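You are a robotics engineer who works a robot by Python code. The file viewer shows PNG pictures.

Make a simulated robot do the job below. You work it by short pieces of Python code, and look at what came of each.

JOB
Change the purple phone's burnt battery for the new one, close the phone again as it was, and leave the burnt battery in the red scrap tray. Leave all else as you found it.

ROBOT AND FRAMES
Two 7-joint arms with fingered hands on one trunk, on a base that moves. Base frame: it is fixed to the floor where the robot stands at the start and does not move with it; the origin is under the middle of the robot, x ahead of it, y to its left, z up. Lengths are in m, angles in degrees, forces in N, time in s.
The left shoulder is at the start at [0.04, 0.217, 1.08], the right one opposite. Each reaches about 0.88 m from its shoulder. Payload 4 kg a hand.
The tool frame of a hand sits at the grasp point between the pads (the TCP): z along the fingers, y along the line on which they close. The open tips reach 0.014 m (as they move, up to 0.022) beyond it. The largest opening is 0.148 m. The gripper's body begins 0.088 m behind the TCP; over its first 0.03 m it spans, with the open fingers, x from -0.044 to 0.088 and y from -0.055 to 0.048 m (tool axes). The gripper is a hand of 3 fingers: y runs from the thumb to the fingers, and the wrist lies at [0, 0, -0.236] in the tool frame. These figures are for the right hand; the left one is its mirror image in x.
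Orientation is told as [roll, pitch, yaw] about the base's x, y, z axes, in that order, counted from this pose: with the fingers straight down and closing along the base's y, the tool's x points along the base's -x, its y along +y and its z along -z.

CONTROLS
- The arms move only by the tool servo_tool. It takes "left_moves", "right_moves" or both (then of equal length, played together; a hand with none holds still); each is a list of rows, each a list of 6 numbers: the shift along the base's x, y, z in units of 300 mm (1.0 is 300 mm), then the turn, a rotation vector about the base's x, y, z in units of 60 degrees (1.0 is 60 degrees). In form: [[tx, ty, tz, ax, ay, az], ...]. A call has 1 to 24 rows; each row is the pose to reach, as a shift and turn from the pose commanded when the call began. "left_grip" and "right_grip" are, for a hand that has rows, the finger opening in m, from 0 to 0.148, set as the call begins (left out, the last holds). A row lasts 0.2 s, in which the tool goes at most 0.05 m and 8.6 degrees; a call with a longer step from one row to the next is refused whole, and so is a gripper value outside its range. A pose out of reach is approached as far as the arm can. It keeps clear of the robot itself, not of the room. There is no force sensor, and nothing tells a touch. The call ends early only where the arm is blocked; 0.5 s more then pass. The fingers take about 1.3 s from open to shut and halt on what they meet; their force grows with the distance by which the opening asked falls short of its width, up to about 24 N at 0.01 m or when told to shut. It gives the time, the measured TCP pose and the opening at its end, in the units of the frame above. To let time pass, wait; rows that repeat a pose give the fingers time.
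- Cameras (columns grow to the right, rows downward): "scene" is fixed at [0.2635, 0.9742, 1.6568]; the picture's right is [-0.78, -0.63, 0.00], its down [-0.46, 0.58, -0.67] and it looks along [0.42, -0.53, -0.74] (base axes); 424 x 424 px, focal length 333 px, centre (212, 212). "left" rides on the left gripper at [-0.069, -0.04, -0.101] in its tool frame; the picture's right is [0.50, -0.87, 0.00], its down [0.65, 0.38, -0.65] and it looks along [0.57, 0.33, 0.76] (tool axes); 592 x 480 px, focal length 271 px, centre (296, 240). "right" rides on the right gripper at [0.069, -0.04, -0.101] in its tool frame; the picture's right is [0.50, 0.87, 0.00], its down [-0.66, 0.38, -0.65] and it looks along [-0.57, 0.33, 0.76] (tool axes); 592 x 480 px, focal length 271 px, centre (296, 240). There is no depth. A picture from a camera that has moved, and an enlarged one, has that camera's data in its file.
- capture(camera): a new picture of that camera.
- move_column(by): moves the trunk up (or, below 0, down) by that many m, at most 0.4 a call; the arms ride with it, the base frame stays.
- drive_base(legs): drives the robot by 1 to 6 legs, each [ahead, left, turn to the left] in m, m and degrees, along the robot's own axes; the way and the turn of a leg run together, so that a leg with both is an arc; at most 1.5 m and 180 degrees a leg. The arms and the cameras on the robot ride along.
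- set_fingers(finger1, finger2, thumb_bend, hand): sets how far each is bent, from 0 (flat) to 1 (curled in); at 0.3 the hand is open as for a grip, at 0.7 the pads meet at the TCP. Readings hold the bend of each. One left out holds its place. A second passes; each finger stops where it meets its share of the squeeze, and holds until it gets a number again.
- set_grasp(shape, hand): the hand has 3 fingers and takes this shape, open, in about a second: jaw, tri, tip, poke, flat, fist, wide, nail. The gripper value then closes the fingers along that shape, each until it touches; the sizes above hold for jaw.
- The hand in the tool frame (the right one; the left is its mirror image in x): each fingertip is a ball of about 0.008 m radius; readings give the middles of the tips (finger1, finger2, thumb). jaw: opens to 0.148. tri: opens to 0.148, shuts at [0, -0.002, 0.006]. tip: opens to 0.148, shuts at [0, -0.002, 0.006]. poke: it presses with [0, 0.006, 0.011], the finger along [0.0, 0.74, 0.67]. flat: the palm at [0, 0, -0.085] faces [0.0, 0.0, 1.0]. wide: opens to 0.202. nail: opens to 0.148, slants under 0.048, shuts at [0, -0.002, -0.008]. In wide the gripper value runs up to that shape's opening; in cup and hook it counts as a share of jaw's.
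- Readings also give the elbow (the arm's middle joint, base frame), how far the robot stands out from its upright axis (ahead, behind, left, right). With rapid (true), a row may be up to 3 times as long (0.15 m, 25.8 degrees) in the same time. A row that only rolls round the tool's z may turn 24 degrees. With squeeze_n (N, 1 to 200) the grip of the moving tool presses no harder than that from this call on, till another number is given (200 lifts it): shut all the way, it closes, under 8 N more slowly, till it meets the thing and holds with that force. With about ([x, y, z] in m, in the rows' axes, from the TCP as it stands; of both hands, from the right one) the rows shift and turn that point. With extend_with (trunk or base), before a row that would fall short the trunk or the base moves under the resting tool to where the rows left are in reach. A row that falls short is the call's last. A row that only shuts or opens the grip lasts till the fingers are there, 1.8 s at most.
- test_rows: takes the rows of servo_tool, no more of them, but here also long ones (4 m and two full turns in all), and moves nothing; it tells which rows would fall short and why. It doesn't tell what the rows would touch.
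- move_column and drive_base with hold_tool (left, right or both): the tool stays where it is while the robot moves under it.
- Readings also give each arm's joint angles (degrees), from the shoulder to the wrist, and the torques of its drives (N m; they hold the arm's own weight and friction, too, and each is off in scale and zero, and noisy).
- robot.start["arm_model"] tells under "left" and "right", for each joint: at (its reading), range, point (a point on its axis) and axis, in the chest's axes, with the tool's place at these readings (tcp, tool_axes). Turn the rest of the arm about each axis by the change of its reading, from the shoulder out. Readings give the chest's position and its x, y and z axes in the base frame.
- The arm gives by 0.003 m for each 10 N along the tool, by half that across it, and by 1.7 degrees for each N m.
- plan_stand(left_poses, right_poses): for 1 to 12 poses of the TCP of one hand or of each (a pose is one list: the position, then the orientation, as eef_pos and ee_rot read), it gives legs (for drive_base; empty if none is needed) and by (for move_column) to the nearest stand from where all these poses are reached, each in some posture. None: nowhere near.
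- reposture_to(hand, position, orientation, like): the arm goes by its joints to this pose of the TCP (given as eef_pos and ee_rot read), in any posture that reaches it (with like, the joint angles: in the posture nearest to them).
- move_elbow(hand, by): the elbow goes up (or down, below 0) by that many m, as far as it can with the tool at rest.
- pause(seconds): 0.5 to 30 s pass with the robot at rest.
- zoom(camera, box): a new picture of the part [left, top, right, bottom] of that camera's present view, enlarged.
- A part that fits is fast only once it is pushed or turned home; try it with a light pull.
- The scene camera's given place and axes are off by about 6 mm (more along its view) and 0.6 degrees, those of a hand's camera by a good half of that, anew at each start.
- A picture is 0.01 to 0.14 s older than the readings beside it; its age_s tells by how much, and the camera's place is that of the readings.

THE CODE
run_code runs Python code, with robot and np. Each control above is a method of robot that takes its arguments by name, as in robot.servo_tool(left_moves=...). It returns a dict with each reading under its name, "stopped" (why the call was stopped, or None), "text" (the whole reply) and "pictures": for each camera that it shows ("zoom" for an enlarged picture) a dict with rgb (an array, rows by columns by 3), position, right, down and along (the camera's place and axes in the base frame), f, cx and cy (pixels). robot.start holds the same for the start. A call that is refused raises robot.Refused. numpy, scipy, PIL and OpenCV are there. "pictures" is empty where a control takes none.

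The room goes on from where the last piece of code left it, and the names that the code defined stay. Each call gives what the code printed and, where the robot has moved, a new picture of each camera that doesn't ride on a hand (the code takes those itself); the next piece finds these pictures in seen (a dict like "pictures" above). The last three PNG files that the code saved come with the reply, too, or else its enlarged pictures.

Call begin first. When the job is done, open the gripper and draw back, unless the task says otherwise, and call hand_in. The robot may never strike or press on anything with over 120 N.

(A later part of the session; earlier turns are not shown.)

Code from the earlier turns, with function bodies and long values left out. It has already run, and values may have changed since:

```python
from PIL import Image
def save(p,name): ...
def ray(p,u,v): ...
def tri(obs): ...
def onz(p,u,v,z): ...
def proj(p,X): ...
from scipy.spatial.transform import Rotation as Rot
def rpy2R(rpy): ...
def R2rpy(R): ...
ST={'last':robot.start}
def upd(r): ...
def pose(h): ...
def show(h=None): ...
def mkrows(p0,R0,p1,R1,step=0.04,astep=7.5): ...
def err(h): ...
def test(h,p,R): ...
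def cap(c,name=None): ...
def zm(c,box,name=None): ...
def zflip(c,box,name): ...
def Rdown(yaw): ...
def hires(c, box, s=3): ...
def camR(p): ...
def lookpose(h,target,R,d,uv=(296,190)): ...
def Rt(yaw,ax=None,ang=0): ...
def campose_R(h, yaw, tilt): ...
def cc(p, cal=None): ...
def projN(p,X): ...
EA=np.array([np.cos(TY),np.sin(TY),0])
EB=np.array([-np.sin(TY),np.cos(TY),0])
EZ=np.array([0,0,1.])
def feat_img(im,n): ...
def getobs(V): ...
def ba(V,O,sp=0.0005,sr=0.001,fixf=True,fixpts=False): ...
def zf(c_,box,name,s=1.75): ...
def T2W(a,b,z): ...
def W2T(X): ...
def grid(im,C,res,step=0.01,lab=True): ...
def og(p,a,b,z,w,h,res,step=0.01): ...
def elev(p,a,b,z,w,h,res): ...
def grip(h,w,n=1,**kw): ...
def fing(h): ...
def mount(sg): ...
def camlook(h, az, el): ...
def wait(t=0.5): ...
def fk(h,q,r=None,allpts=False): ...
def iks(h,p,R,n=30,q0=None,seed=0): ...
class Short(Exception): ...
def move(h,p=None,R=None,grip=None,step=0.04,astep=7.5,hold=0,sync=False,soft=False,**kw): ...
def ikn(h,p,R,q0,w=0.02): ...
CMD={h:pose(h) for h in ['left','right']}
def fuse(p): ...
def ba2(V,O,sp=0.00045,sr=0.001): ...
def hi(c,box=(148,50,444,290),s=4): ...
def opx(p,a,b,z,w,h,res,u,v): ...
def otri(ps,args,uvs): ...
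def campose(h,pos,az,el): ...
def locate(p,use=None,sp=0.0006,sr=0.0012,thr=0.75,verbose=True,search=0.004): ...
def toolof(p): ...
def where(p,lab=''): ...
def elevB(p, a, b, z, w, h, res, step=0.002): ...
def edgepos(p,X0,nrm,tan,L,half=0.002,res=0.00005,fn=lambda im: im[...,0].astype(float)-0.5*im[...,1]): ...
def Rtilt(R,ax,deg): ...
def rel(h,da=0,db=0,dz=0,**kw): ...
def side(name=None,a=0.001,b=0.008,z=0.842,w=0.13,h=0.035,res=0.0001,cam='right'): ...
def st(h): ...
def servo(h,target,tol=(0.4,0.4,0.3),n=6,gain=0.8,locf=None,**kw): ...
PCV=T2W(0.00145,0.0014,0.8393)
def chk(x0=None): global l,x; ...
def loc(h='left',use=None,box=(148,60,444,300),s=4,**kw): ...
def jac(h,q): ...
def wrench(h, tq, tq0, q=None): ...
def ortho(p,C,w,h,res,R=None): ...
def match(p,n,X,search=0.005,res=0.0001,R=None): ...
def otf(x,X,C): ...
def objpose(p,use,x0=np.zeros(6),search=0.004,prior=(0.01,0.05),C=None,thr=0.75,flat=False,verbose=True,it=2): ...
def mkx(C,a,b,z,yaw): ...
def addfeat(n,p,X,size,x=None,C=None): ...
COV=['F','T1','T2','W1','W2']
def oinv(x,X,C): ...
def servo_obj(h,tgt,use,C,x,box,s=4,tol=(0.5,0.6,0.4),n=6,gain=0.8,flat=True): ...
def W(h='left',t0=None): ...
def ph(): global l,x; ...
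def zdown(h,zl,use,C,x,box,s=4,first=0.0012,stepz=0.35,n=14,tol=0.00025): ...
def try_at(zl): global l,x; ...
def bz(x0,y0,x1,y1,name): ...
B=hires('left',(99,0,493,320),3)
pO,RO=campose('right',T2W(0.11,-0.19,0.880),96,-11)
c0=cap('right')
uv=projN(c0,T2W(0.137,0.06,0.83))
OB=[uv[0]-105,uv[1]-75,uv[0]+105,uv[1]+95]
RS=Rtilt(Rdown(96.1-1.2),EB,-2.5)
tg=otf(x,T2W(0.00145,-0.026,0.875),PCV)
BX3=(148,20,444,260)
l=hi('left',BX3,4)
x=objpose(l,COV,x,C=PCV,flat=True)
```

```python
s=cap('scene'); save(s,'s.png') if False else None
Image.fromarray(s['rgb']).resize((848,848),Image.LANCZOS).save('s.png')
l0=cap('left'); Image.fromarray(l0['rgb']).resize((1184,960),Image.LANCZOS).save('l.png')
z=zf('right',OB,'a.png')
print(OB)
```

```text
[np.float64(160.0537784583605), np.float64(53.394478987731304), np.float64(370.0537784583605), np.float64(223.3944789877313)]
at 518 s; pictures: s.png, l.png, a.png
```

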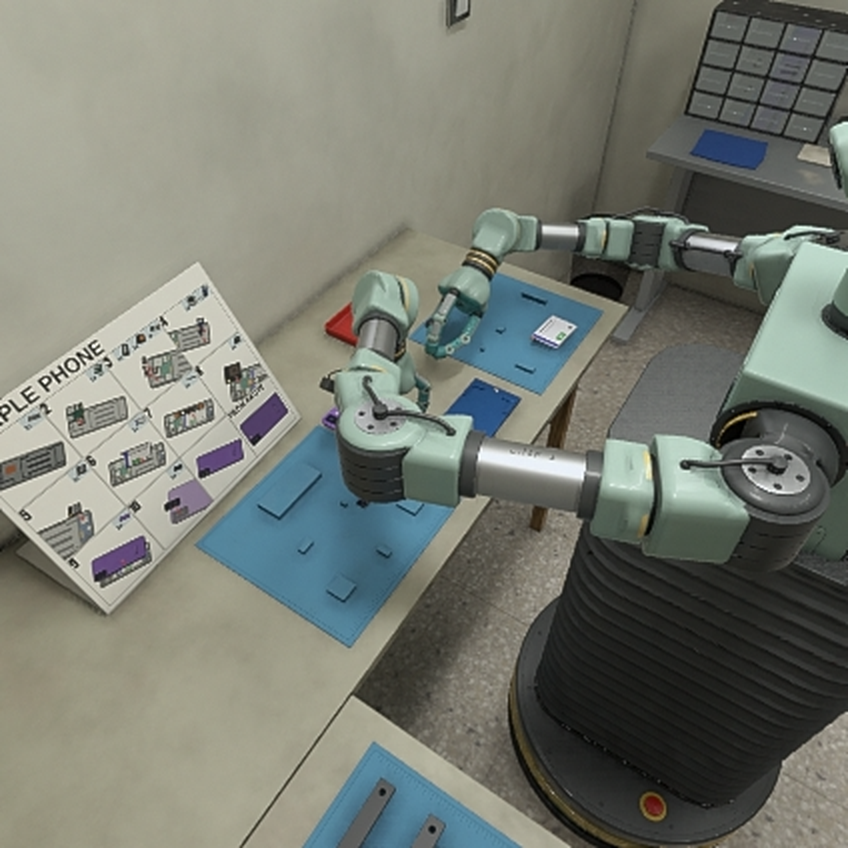

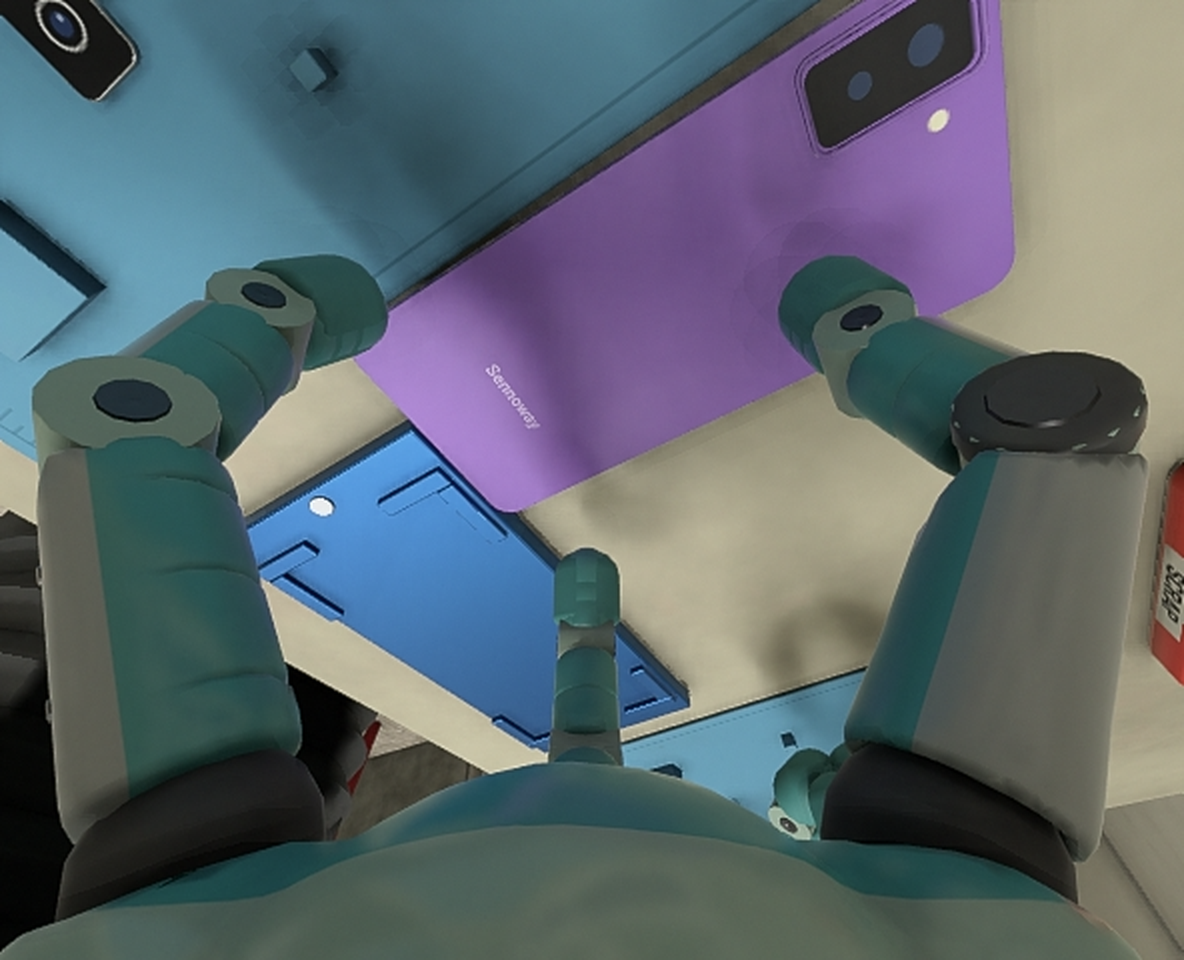

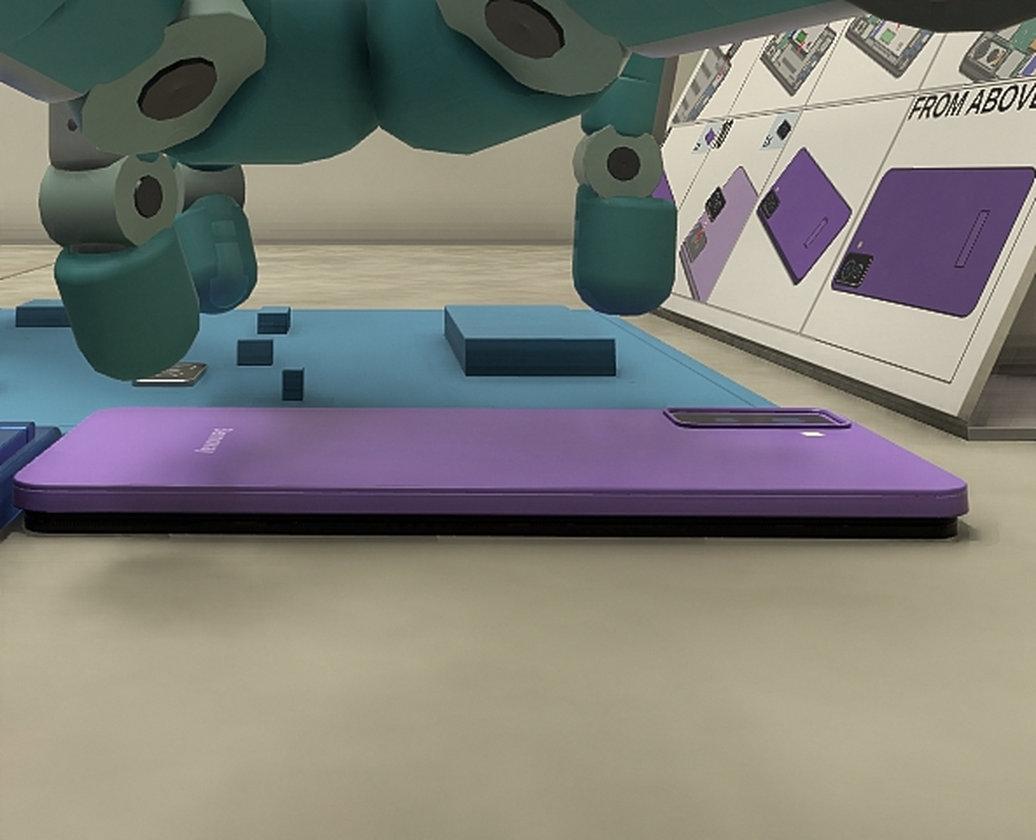

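```python
z=zm('left',(380,0,510,105)); Image.fromarray(z['rgb']).resize((1184,960),Image.LANCZOS).save('l.png')
# board step 9 from right camera
def unflip(box,u,v,s=1.75):
    return box[2]-(u/s)/592*(box[2]-box[0]), box[3]-(v/s)/480*(box[3]-box[1])
u,v=unflip(OB,730,190)
zf('right',(u-30,v-24,u+30,v+24.6),'a.png')
u,v=unflip(OB,760,420)
zf('right',(u-30,v-24,u+30,v+24.6),'b.png')
```

```text
at 518 s; pictures: l.png, a.png, b.png
```

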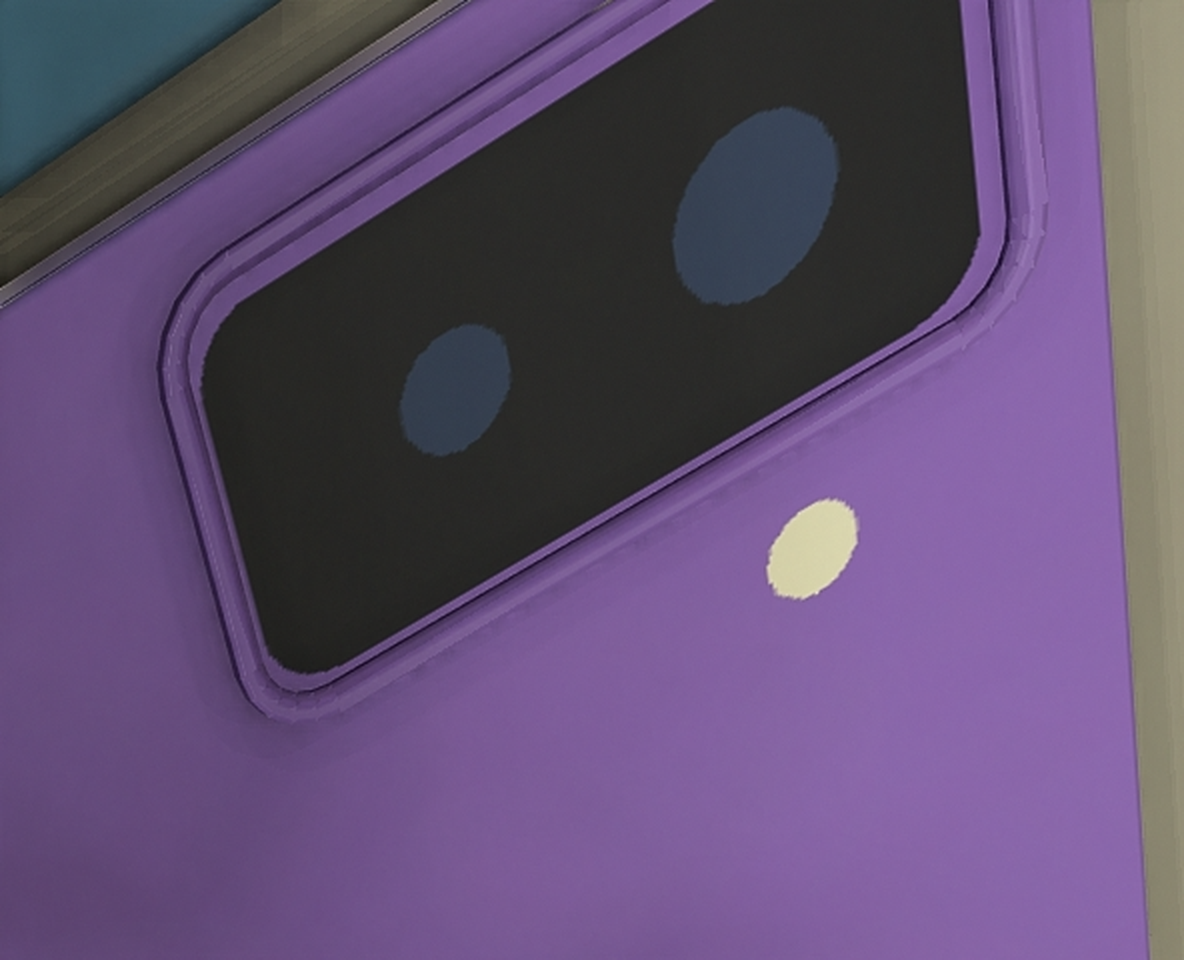

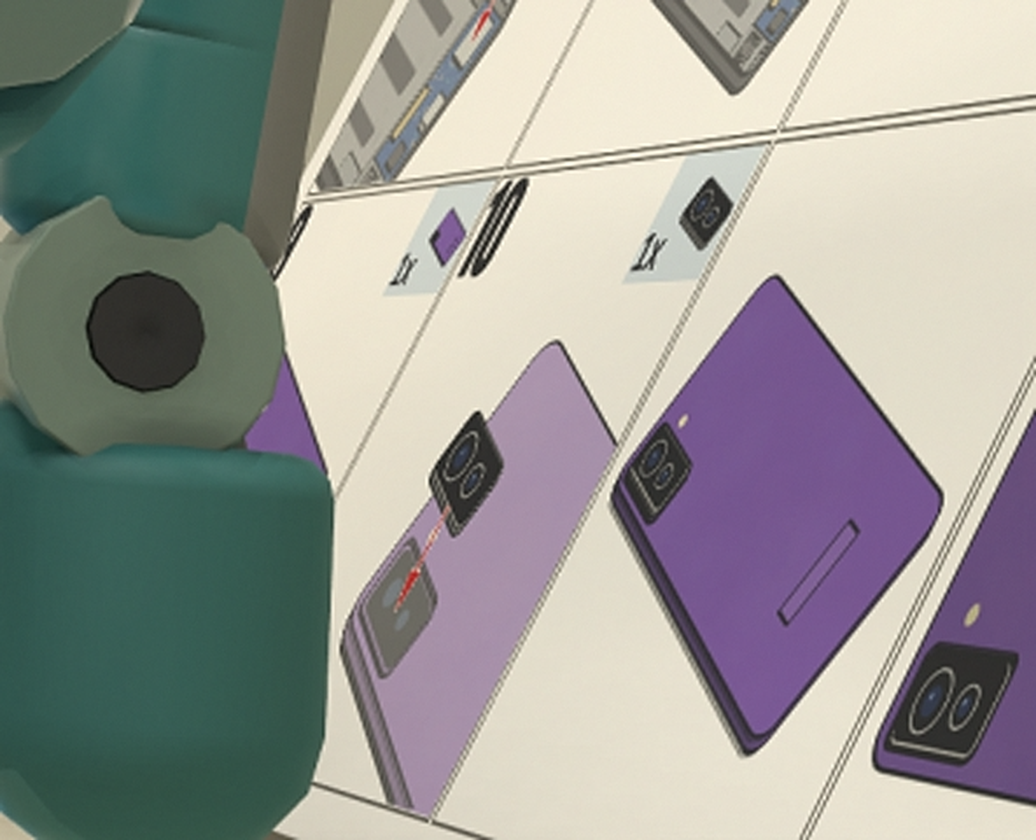

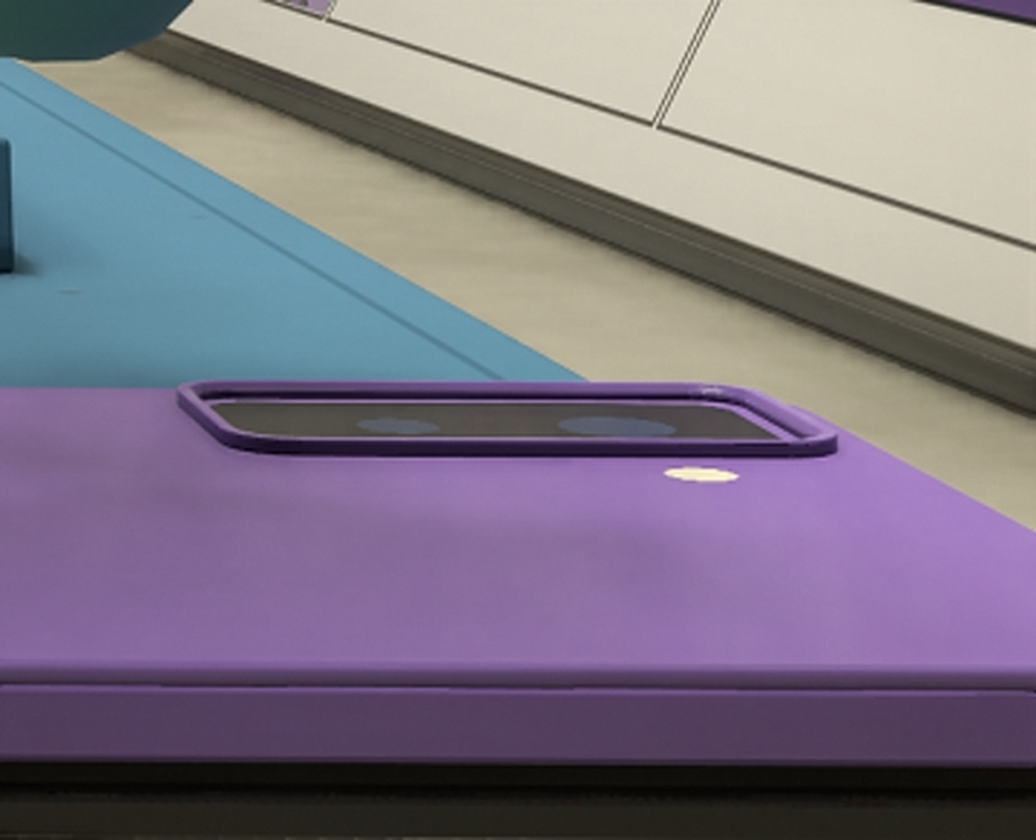

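```python
BX2=BX3
l,x=servo_obj('left',(0.00145,-0.026,0.860),COV,PCV,x,BX3,tol=(0.5,0.8,0.8),n=4)
TQ1=list(ST['last']['left_joint torques'])
l,x=zdown('left',0.8520,COV,PCV,x,BX3)
print(W()); fing('left')
zf('right',OB,'a.png')
```

```text
in obj [  2.57 -27.91 874.81] yaw [  -2.31    0.06 -173.82] cmd [104.85  95.7  864.91]
in obj [  1.19 -25.94 862.68] yaw [  -2.32   -0.05 -173.83] cmd [106.39  96.56 853.06]
in obj [  1.31 -26.19 860.08] yaw [  -2.29    0.07 -173.77] cmd [106.39  96.56 850.92]
in obj [  1.98 -25.88 852.12] steps 6
(array([-0.5,  0.8, -0. ]), array([-0.16, -0.1 , -0.02]))
left jaw w 0.0974 bend [0.44, 0.44, 0.45] r [57.  56.3 56.8] z [5.8 5.5 5.8] xy [-48.9  29.2  49.4  27.   -0.4 -56.8]
at 528 s; pictures: scene, a.png
```

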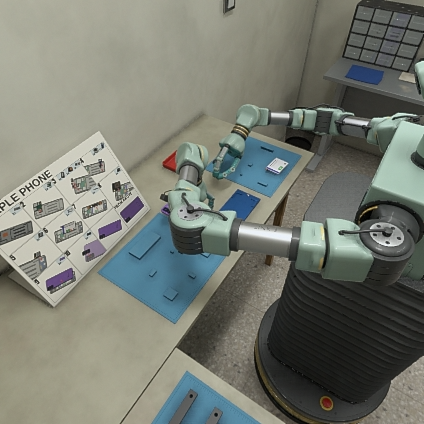

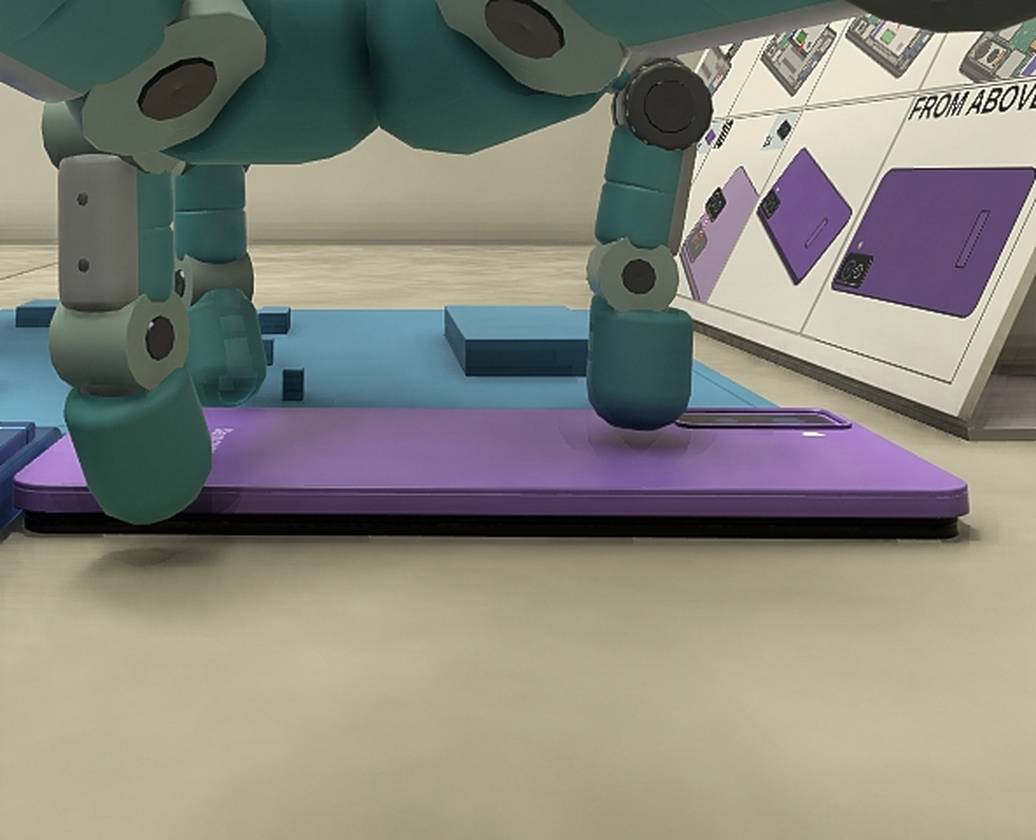

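```python
TQ1=list(ST['last']['left_joint torques'])
grip('left',0,n=3,squeeze_n=24); fing('left'); ph()
zf('right',OB,'a.png')
```

```text
left jaw w 0.0248 bend [0.53, 0.53, 0.91] r [42.2 42.2 12.9] z [ 4.8  5.1 -8.6] xy [-41.   10.   41.   10.2   0.4  12.9]
obj: nothing matched
   in obj [  1.9649 -26.0657 852.0273] cmd [106.3926  96.5568 842.0496] F (array([0.3, 0.1, 0.4]), array([-0.03, -0.02,  0.01]))
at 534 s; pictures: scene, a.png
```

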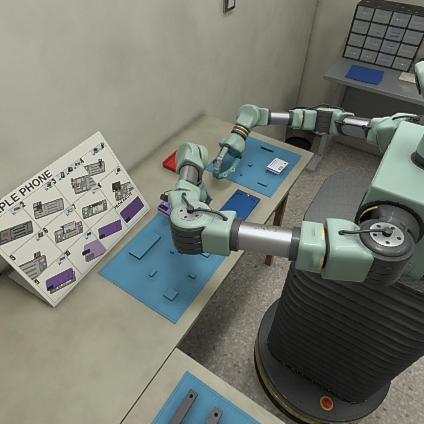

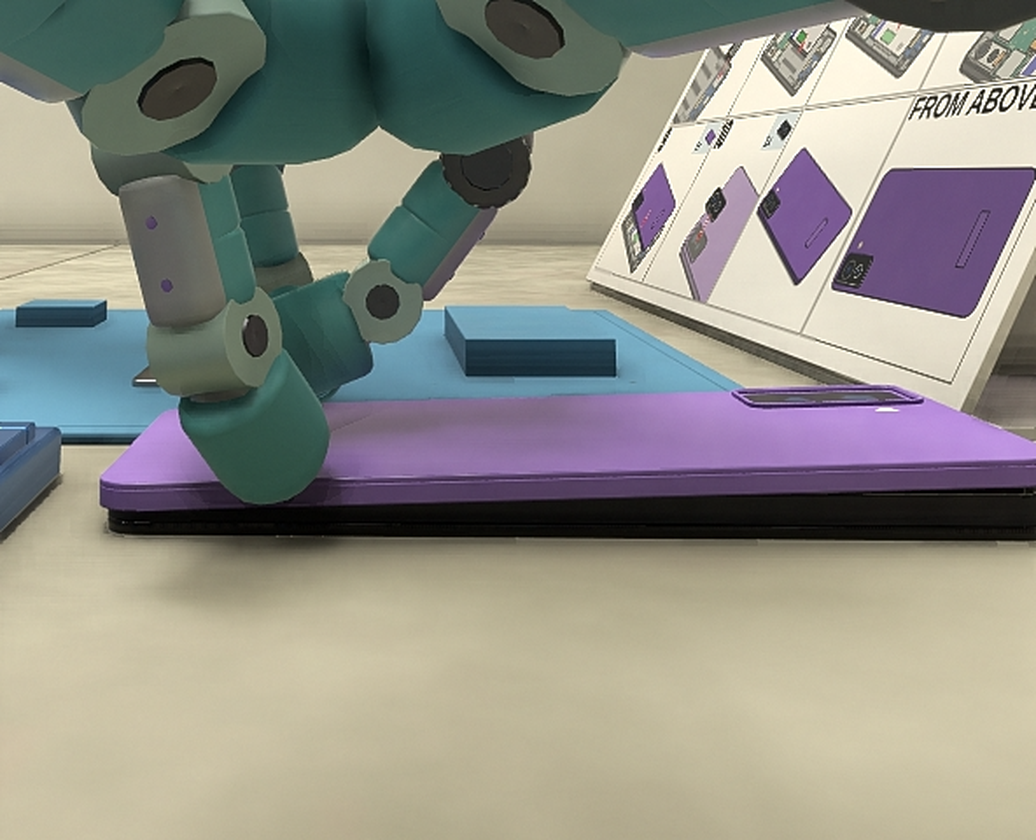

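```python
l0=cap('left'); Image.fromarray(l0['rgb']).resize((1184,960),Image.LANCZOS).save('l.png')
OB2=(OB[0]-25,OB[1]-5,OB[2]-15,OB[3]+3)
zf('right',OB2,'a.png')
x1=mkx(PCV,0.147,0.0952,0.832,-91.3)
l=hi('left',(148,0,504,290),3)
xx=objpose(l,COV,x1,C=PCV,search=0.008,prior=(0.02,0.1))
st('left')
```

```text
obj ['W2'] at [147.57  94.64 832.51] shift [146.12  93.24  -6.79] yaw,pitch,roll [-91.36   0.02   0.03] res 0.0
left tcp [105.   95.7 842.4] cmd [106.4  96.6 842. ] rot [-2.3, 0.0, 94.9] bend [0.53, 0.53, 0.91] tips [[96.0, 136.8, 837.2], [94.2, 54.9, 836.9], [91.7, 95.5, 850.5]] tq [18.68, 0.17, 6.46, 0.6, -0.01, -0.24, -0.18]
at 540 s; pictures: l.png, a.png
```

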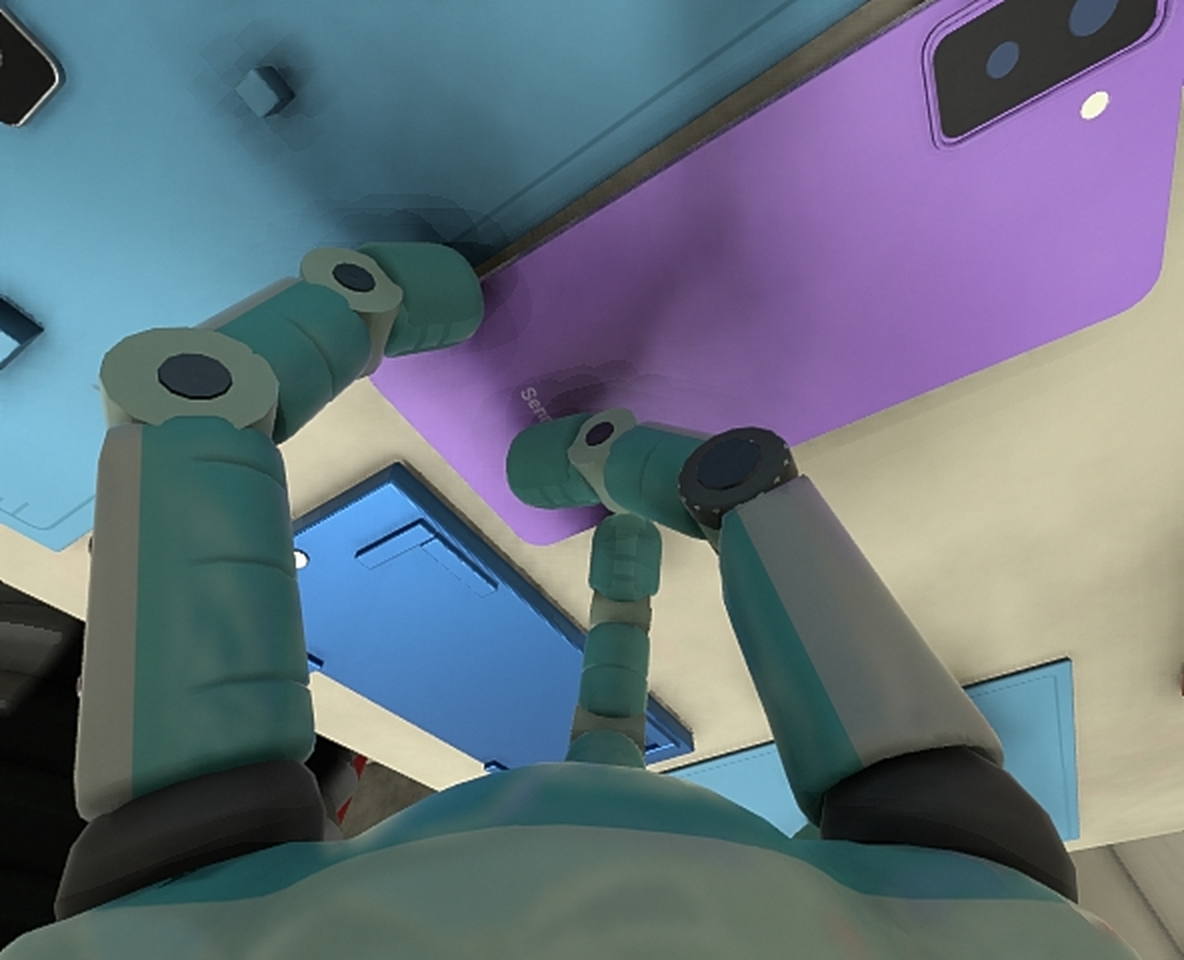

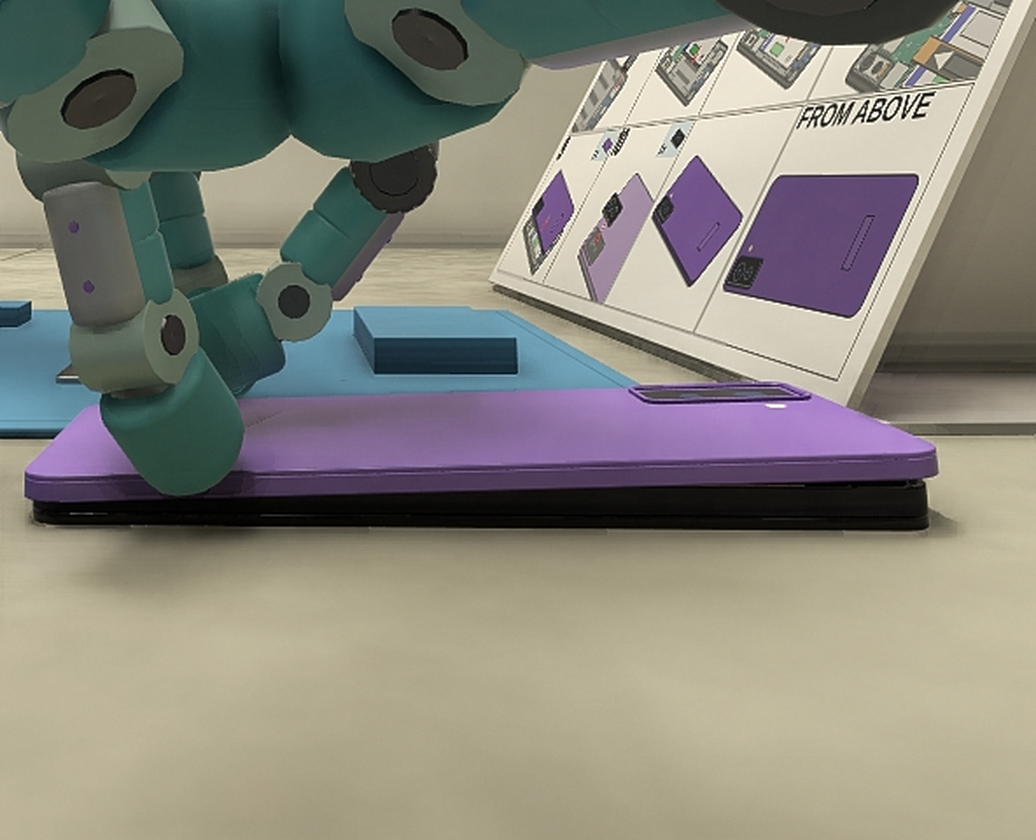

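```python
rel('left',0,0,4,step=0.002); print(W()); 
zf('right',OB2,'a.png')
rel('left',0,0,4,step=0.002); print(W()); fing('left')
zf('right',OB2,'b.png')
```

```text
(array([-0.8,  0.3,  1.2]), array([-0.06, -0.06, -0.04]))
(array([0.4, 0.3, 1.1]), array([-0.06,  0.23, -0.05]))
left jaw w 0.0243 bend [0.53, 0.53, 0.91] r [42.5 42.1 11.9] z [ 5.1  5.3 -5.9] xy [-41.6   8.9  41.1   9.2   0.5  11.9]
at 546 s; pictures: scene, a.png, b.png
```

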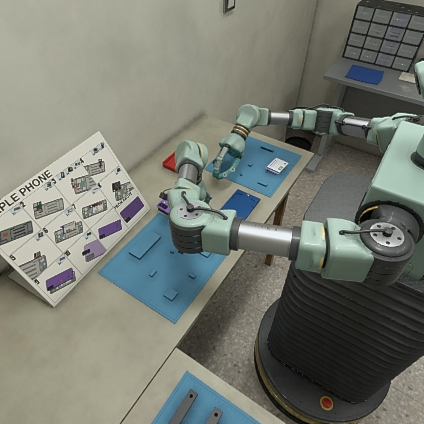

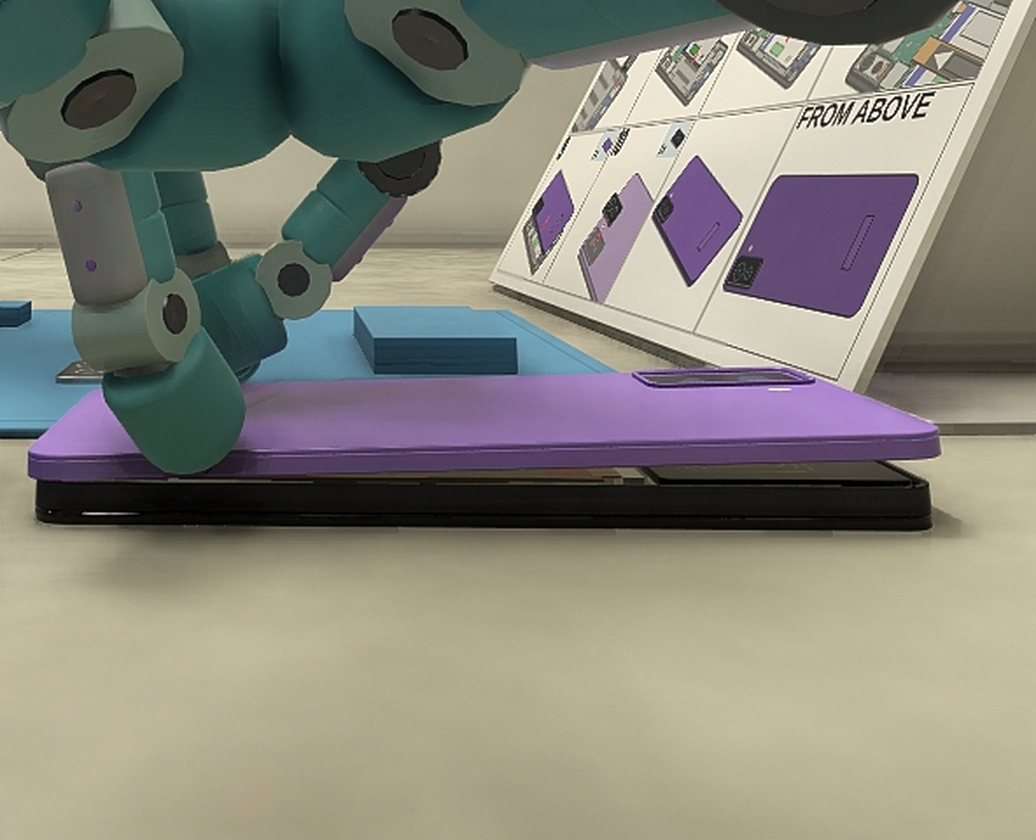

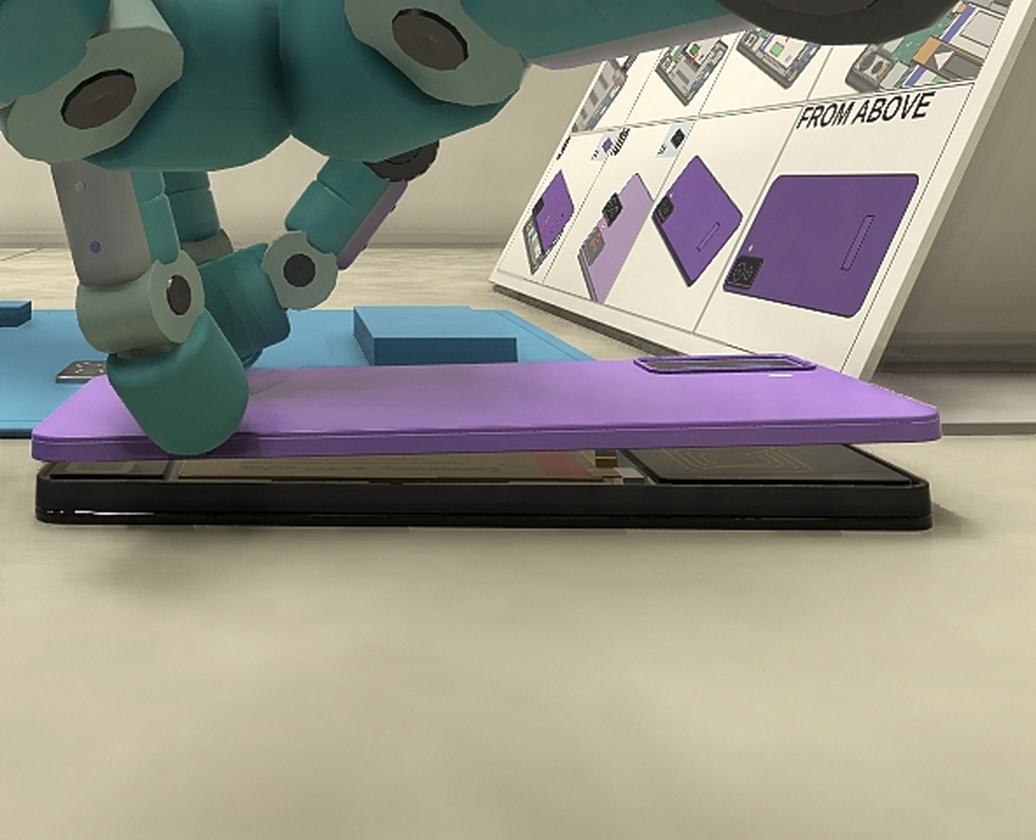

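```python
rel('left',0,0,22,step=0.008)
p0,R0=CMD['left']
R1=Rtilt(Rdown(186.2),EA,1.0)
print(R2rpy(R0),R2rpy(Rot.from_euler('z',91.3,degrees=True).as_matrix()@R0),R2rpy(R1))
```

```text
[-2.4995 -0.048  94.901 ] [  -2.4995   -0.048  -173.799 ] [  -1.        0.0035 -173.8   ]
at 549 s; pictures: scene
```

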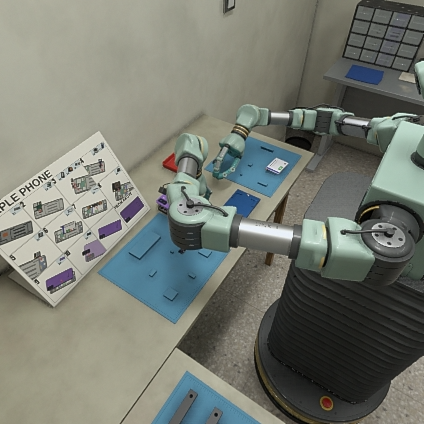

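```python
move('left',T2W(0.120,0.130,0.873),R1,step=0.01,astep=6)
move('left',T2W(0.162,0.229,0.857),R1,step=0.015)
fing('left'); print(W())
l0=cap('left'); Image.fromarray(l0['rgb']).resize((1184,960),Image.LANCZOS).save('l.png')
zf('right',OB2,'a.png')
```

```text
left jaw w 0.0243 bend [0.53, 0.53, 0.91] r [41.9 41.4 11.9] z [ 5.   4.4 -5.9] xy [-41.1   8.1  40.2   9.8   0.5  11.9]
(array([-1.2,  0.2,  0. ]), array([ 0.  , -0.29,  0.  ]))
at 560 s; pictures: scene, l.png, a.png
```

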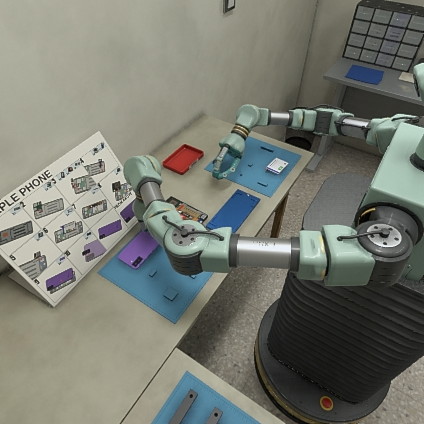

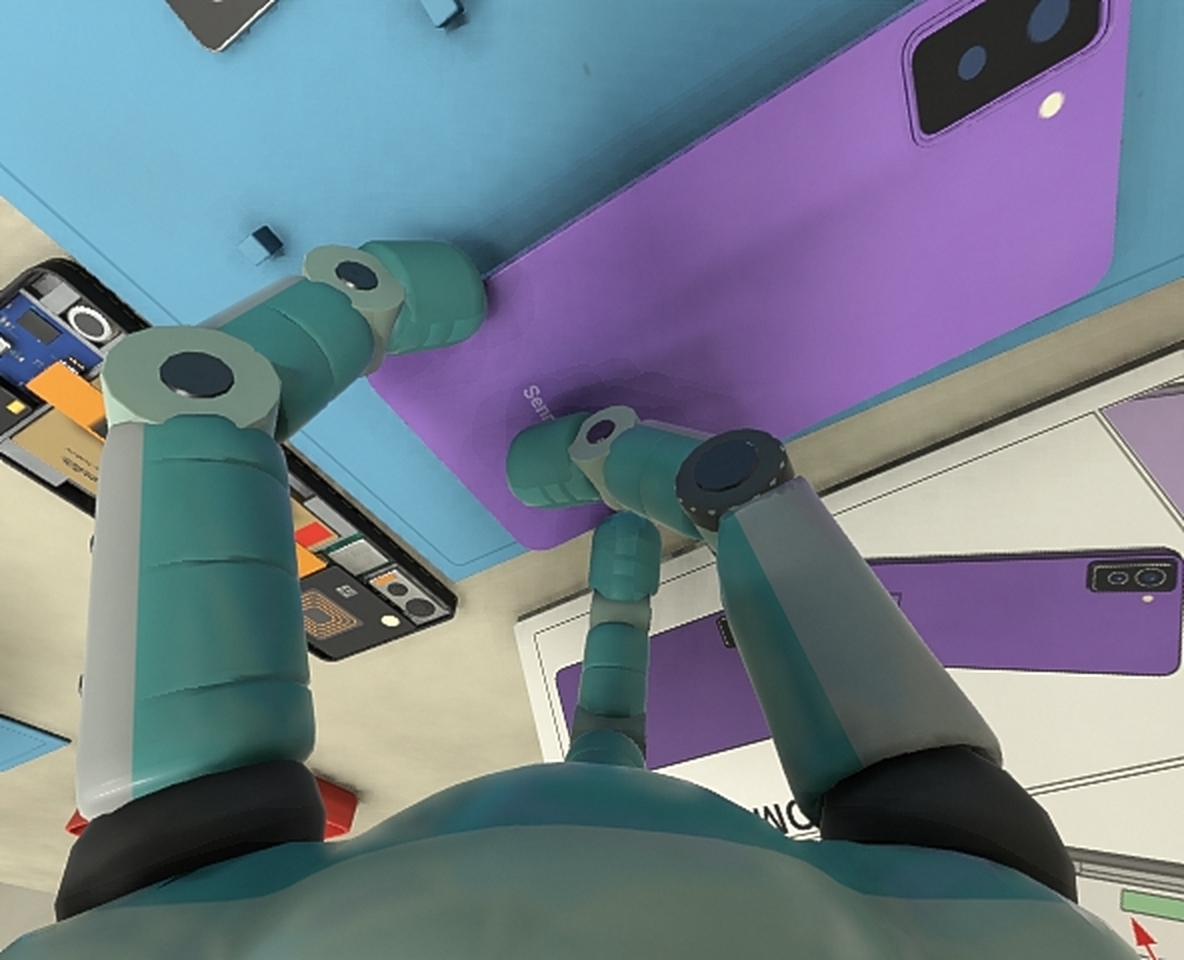

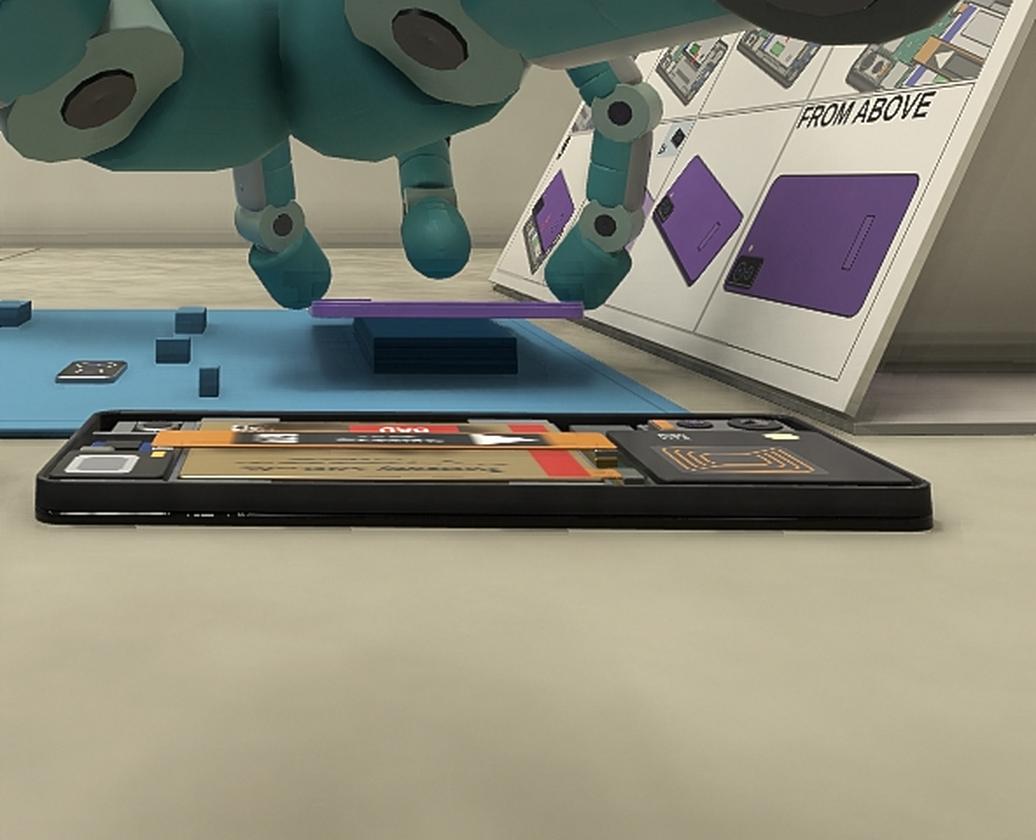

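```python
def unflip(box,u,v,s=1.75):
    return box[2]-(u/s)/592*(box[2]-box[0]), box[3]-(v/s)/480*(box[3]-box[1])
u,v=unflip(OB2,445,320); B=(u-45,v-36.5,u+45,v+36.5)
rel('left',0,0,-8,step=0.004); print(W()); zf('right',B,'a.png')
rel('left',0,0,-3,step=0.002); print(W()); zf('right',B,'b.png'); st('left')
```

```text
(array([-0.2, -0.8, -0.4]), array([ 0.1 , -0.13,  0.05]))
(array([-0.7, -0.2, -1.8]), array([ 0.02, -0.26,  0.03]))
left tcp [160.7 230.4 847.5] cmd [162. 229. 846.] rot [-1.1, 0.0, -173.8] bend [0.53, 0.53, 0.91] tips [[119.6, 222.2, 842.3], [201.1, 221.4, 842.4], [161.2, 218.4, 853.2]] tq [17.76, 0.36, 5.41, 0.99, 0.04, -0.28, -0.15]
at 565 s; pictures: scene, a.png, b.png
```

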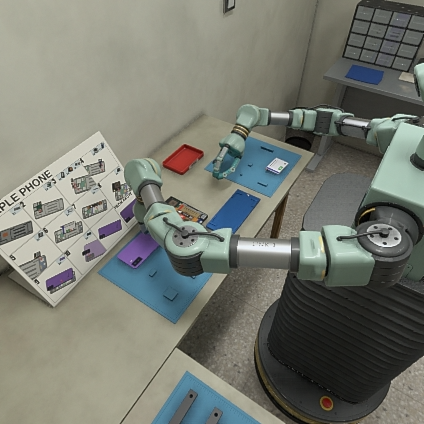

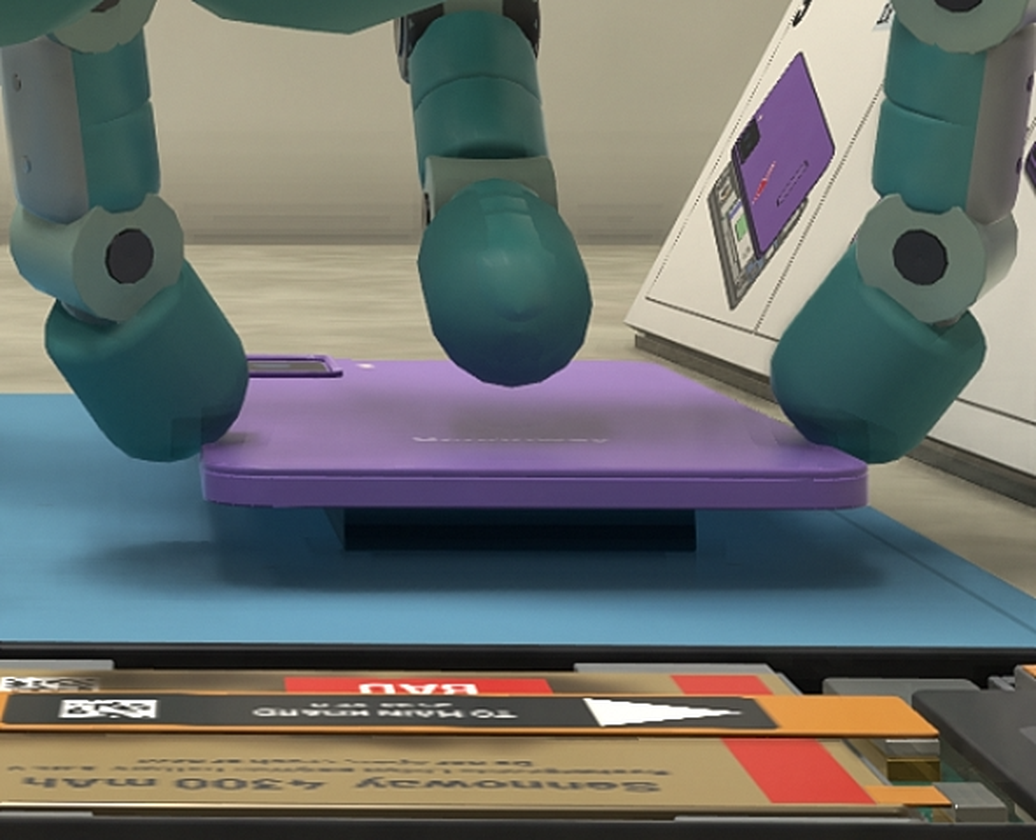

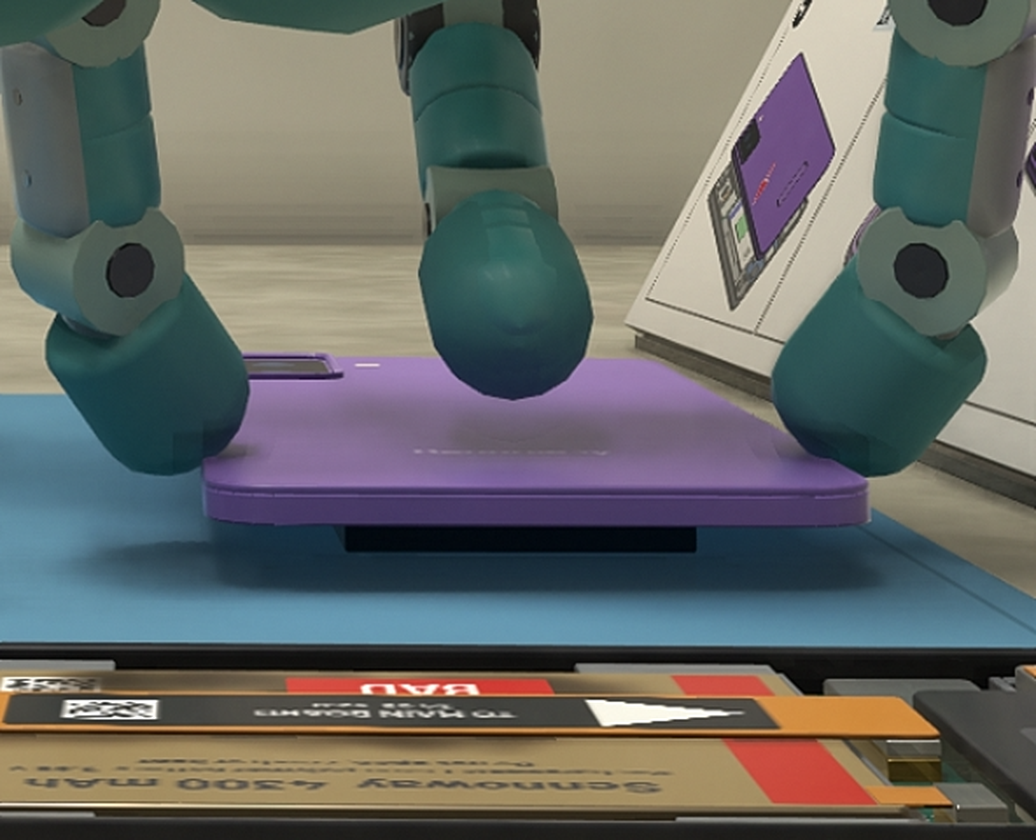

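```python
def rows_z(h,zs,gripw=None,**kw):
    a={h+'_moves':[[0,0,z/300,0,0,0] for z in zs]}
    if gripw is not None: a[h+'_grip']=gripw
    r=upd(robot.servo_tool(**a,**kw)); CMD[h]=(CMD[h][0]+EZ*zs[-1]/1000,CMD[h][1]); return r
rows_z('left',[0.3,0.6,1.0,2.5,5,9,15,22,30],0.098)
fing('left'); zf('right',B,'a.png')
l0=cap('left'); Image.fromarray(l0['rgb']).resize((1184,960),Image.LANCZOS).save('l.png')
```

```text
left jaw w 0.0964 bend [0.44, 0.44, 0.44] r [56.  56.7 57.3] z [5.7 5.6 6.3] xy [-48.5  27.9  49.1  28.4   0.3 -57.3]
at 570 s; pictures: scene, a.png, l.png
```

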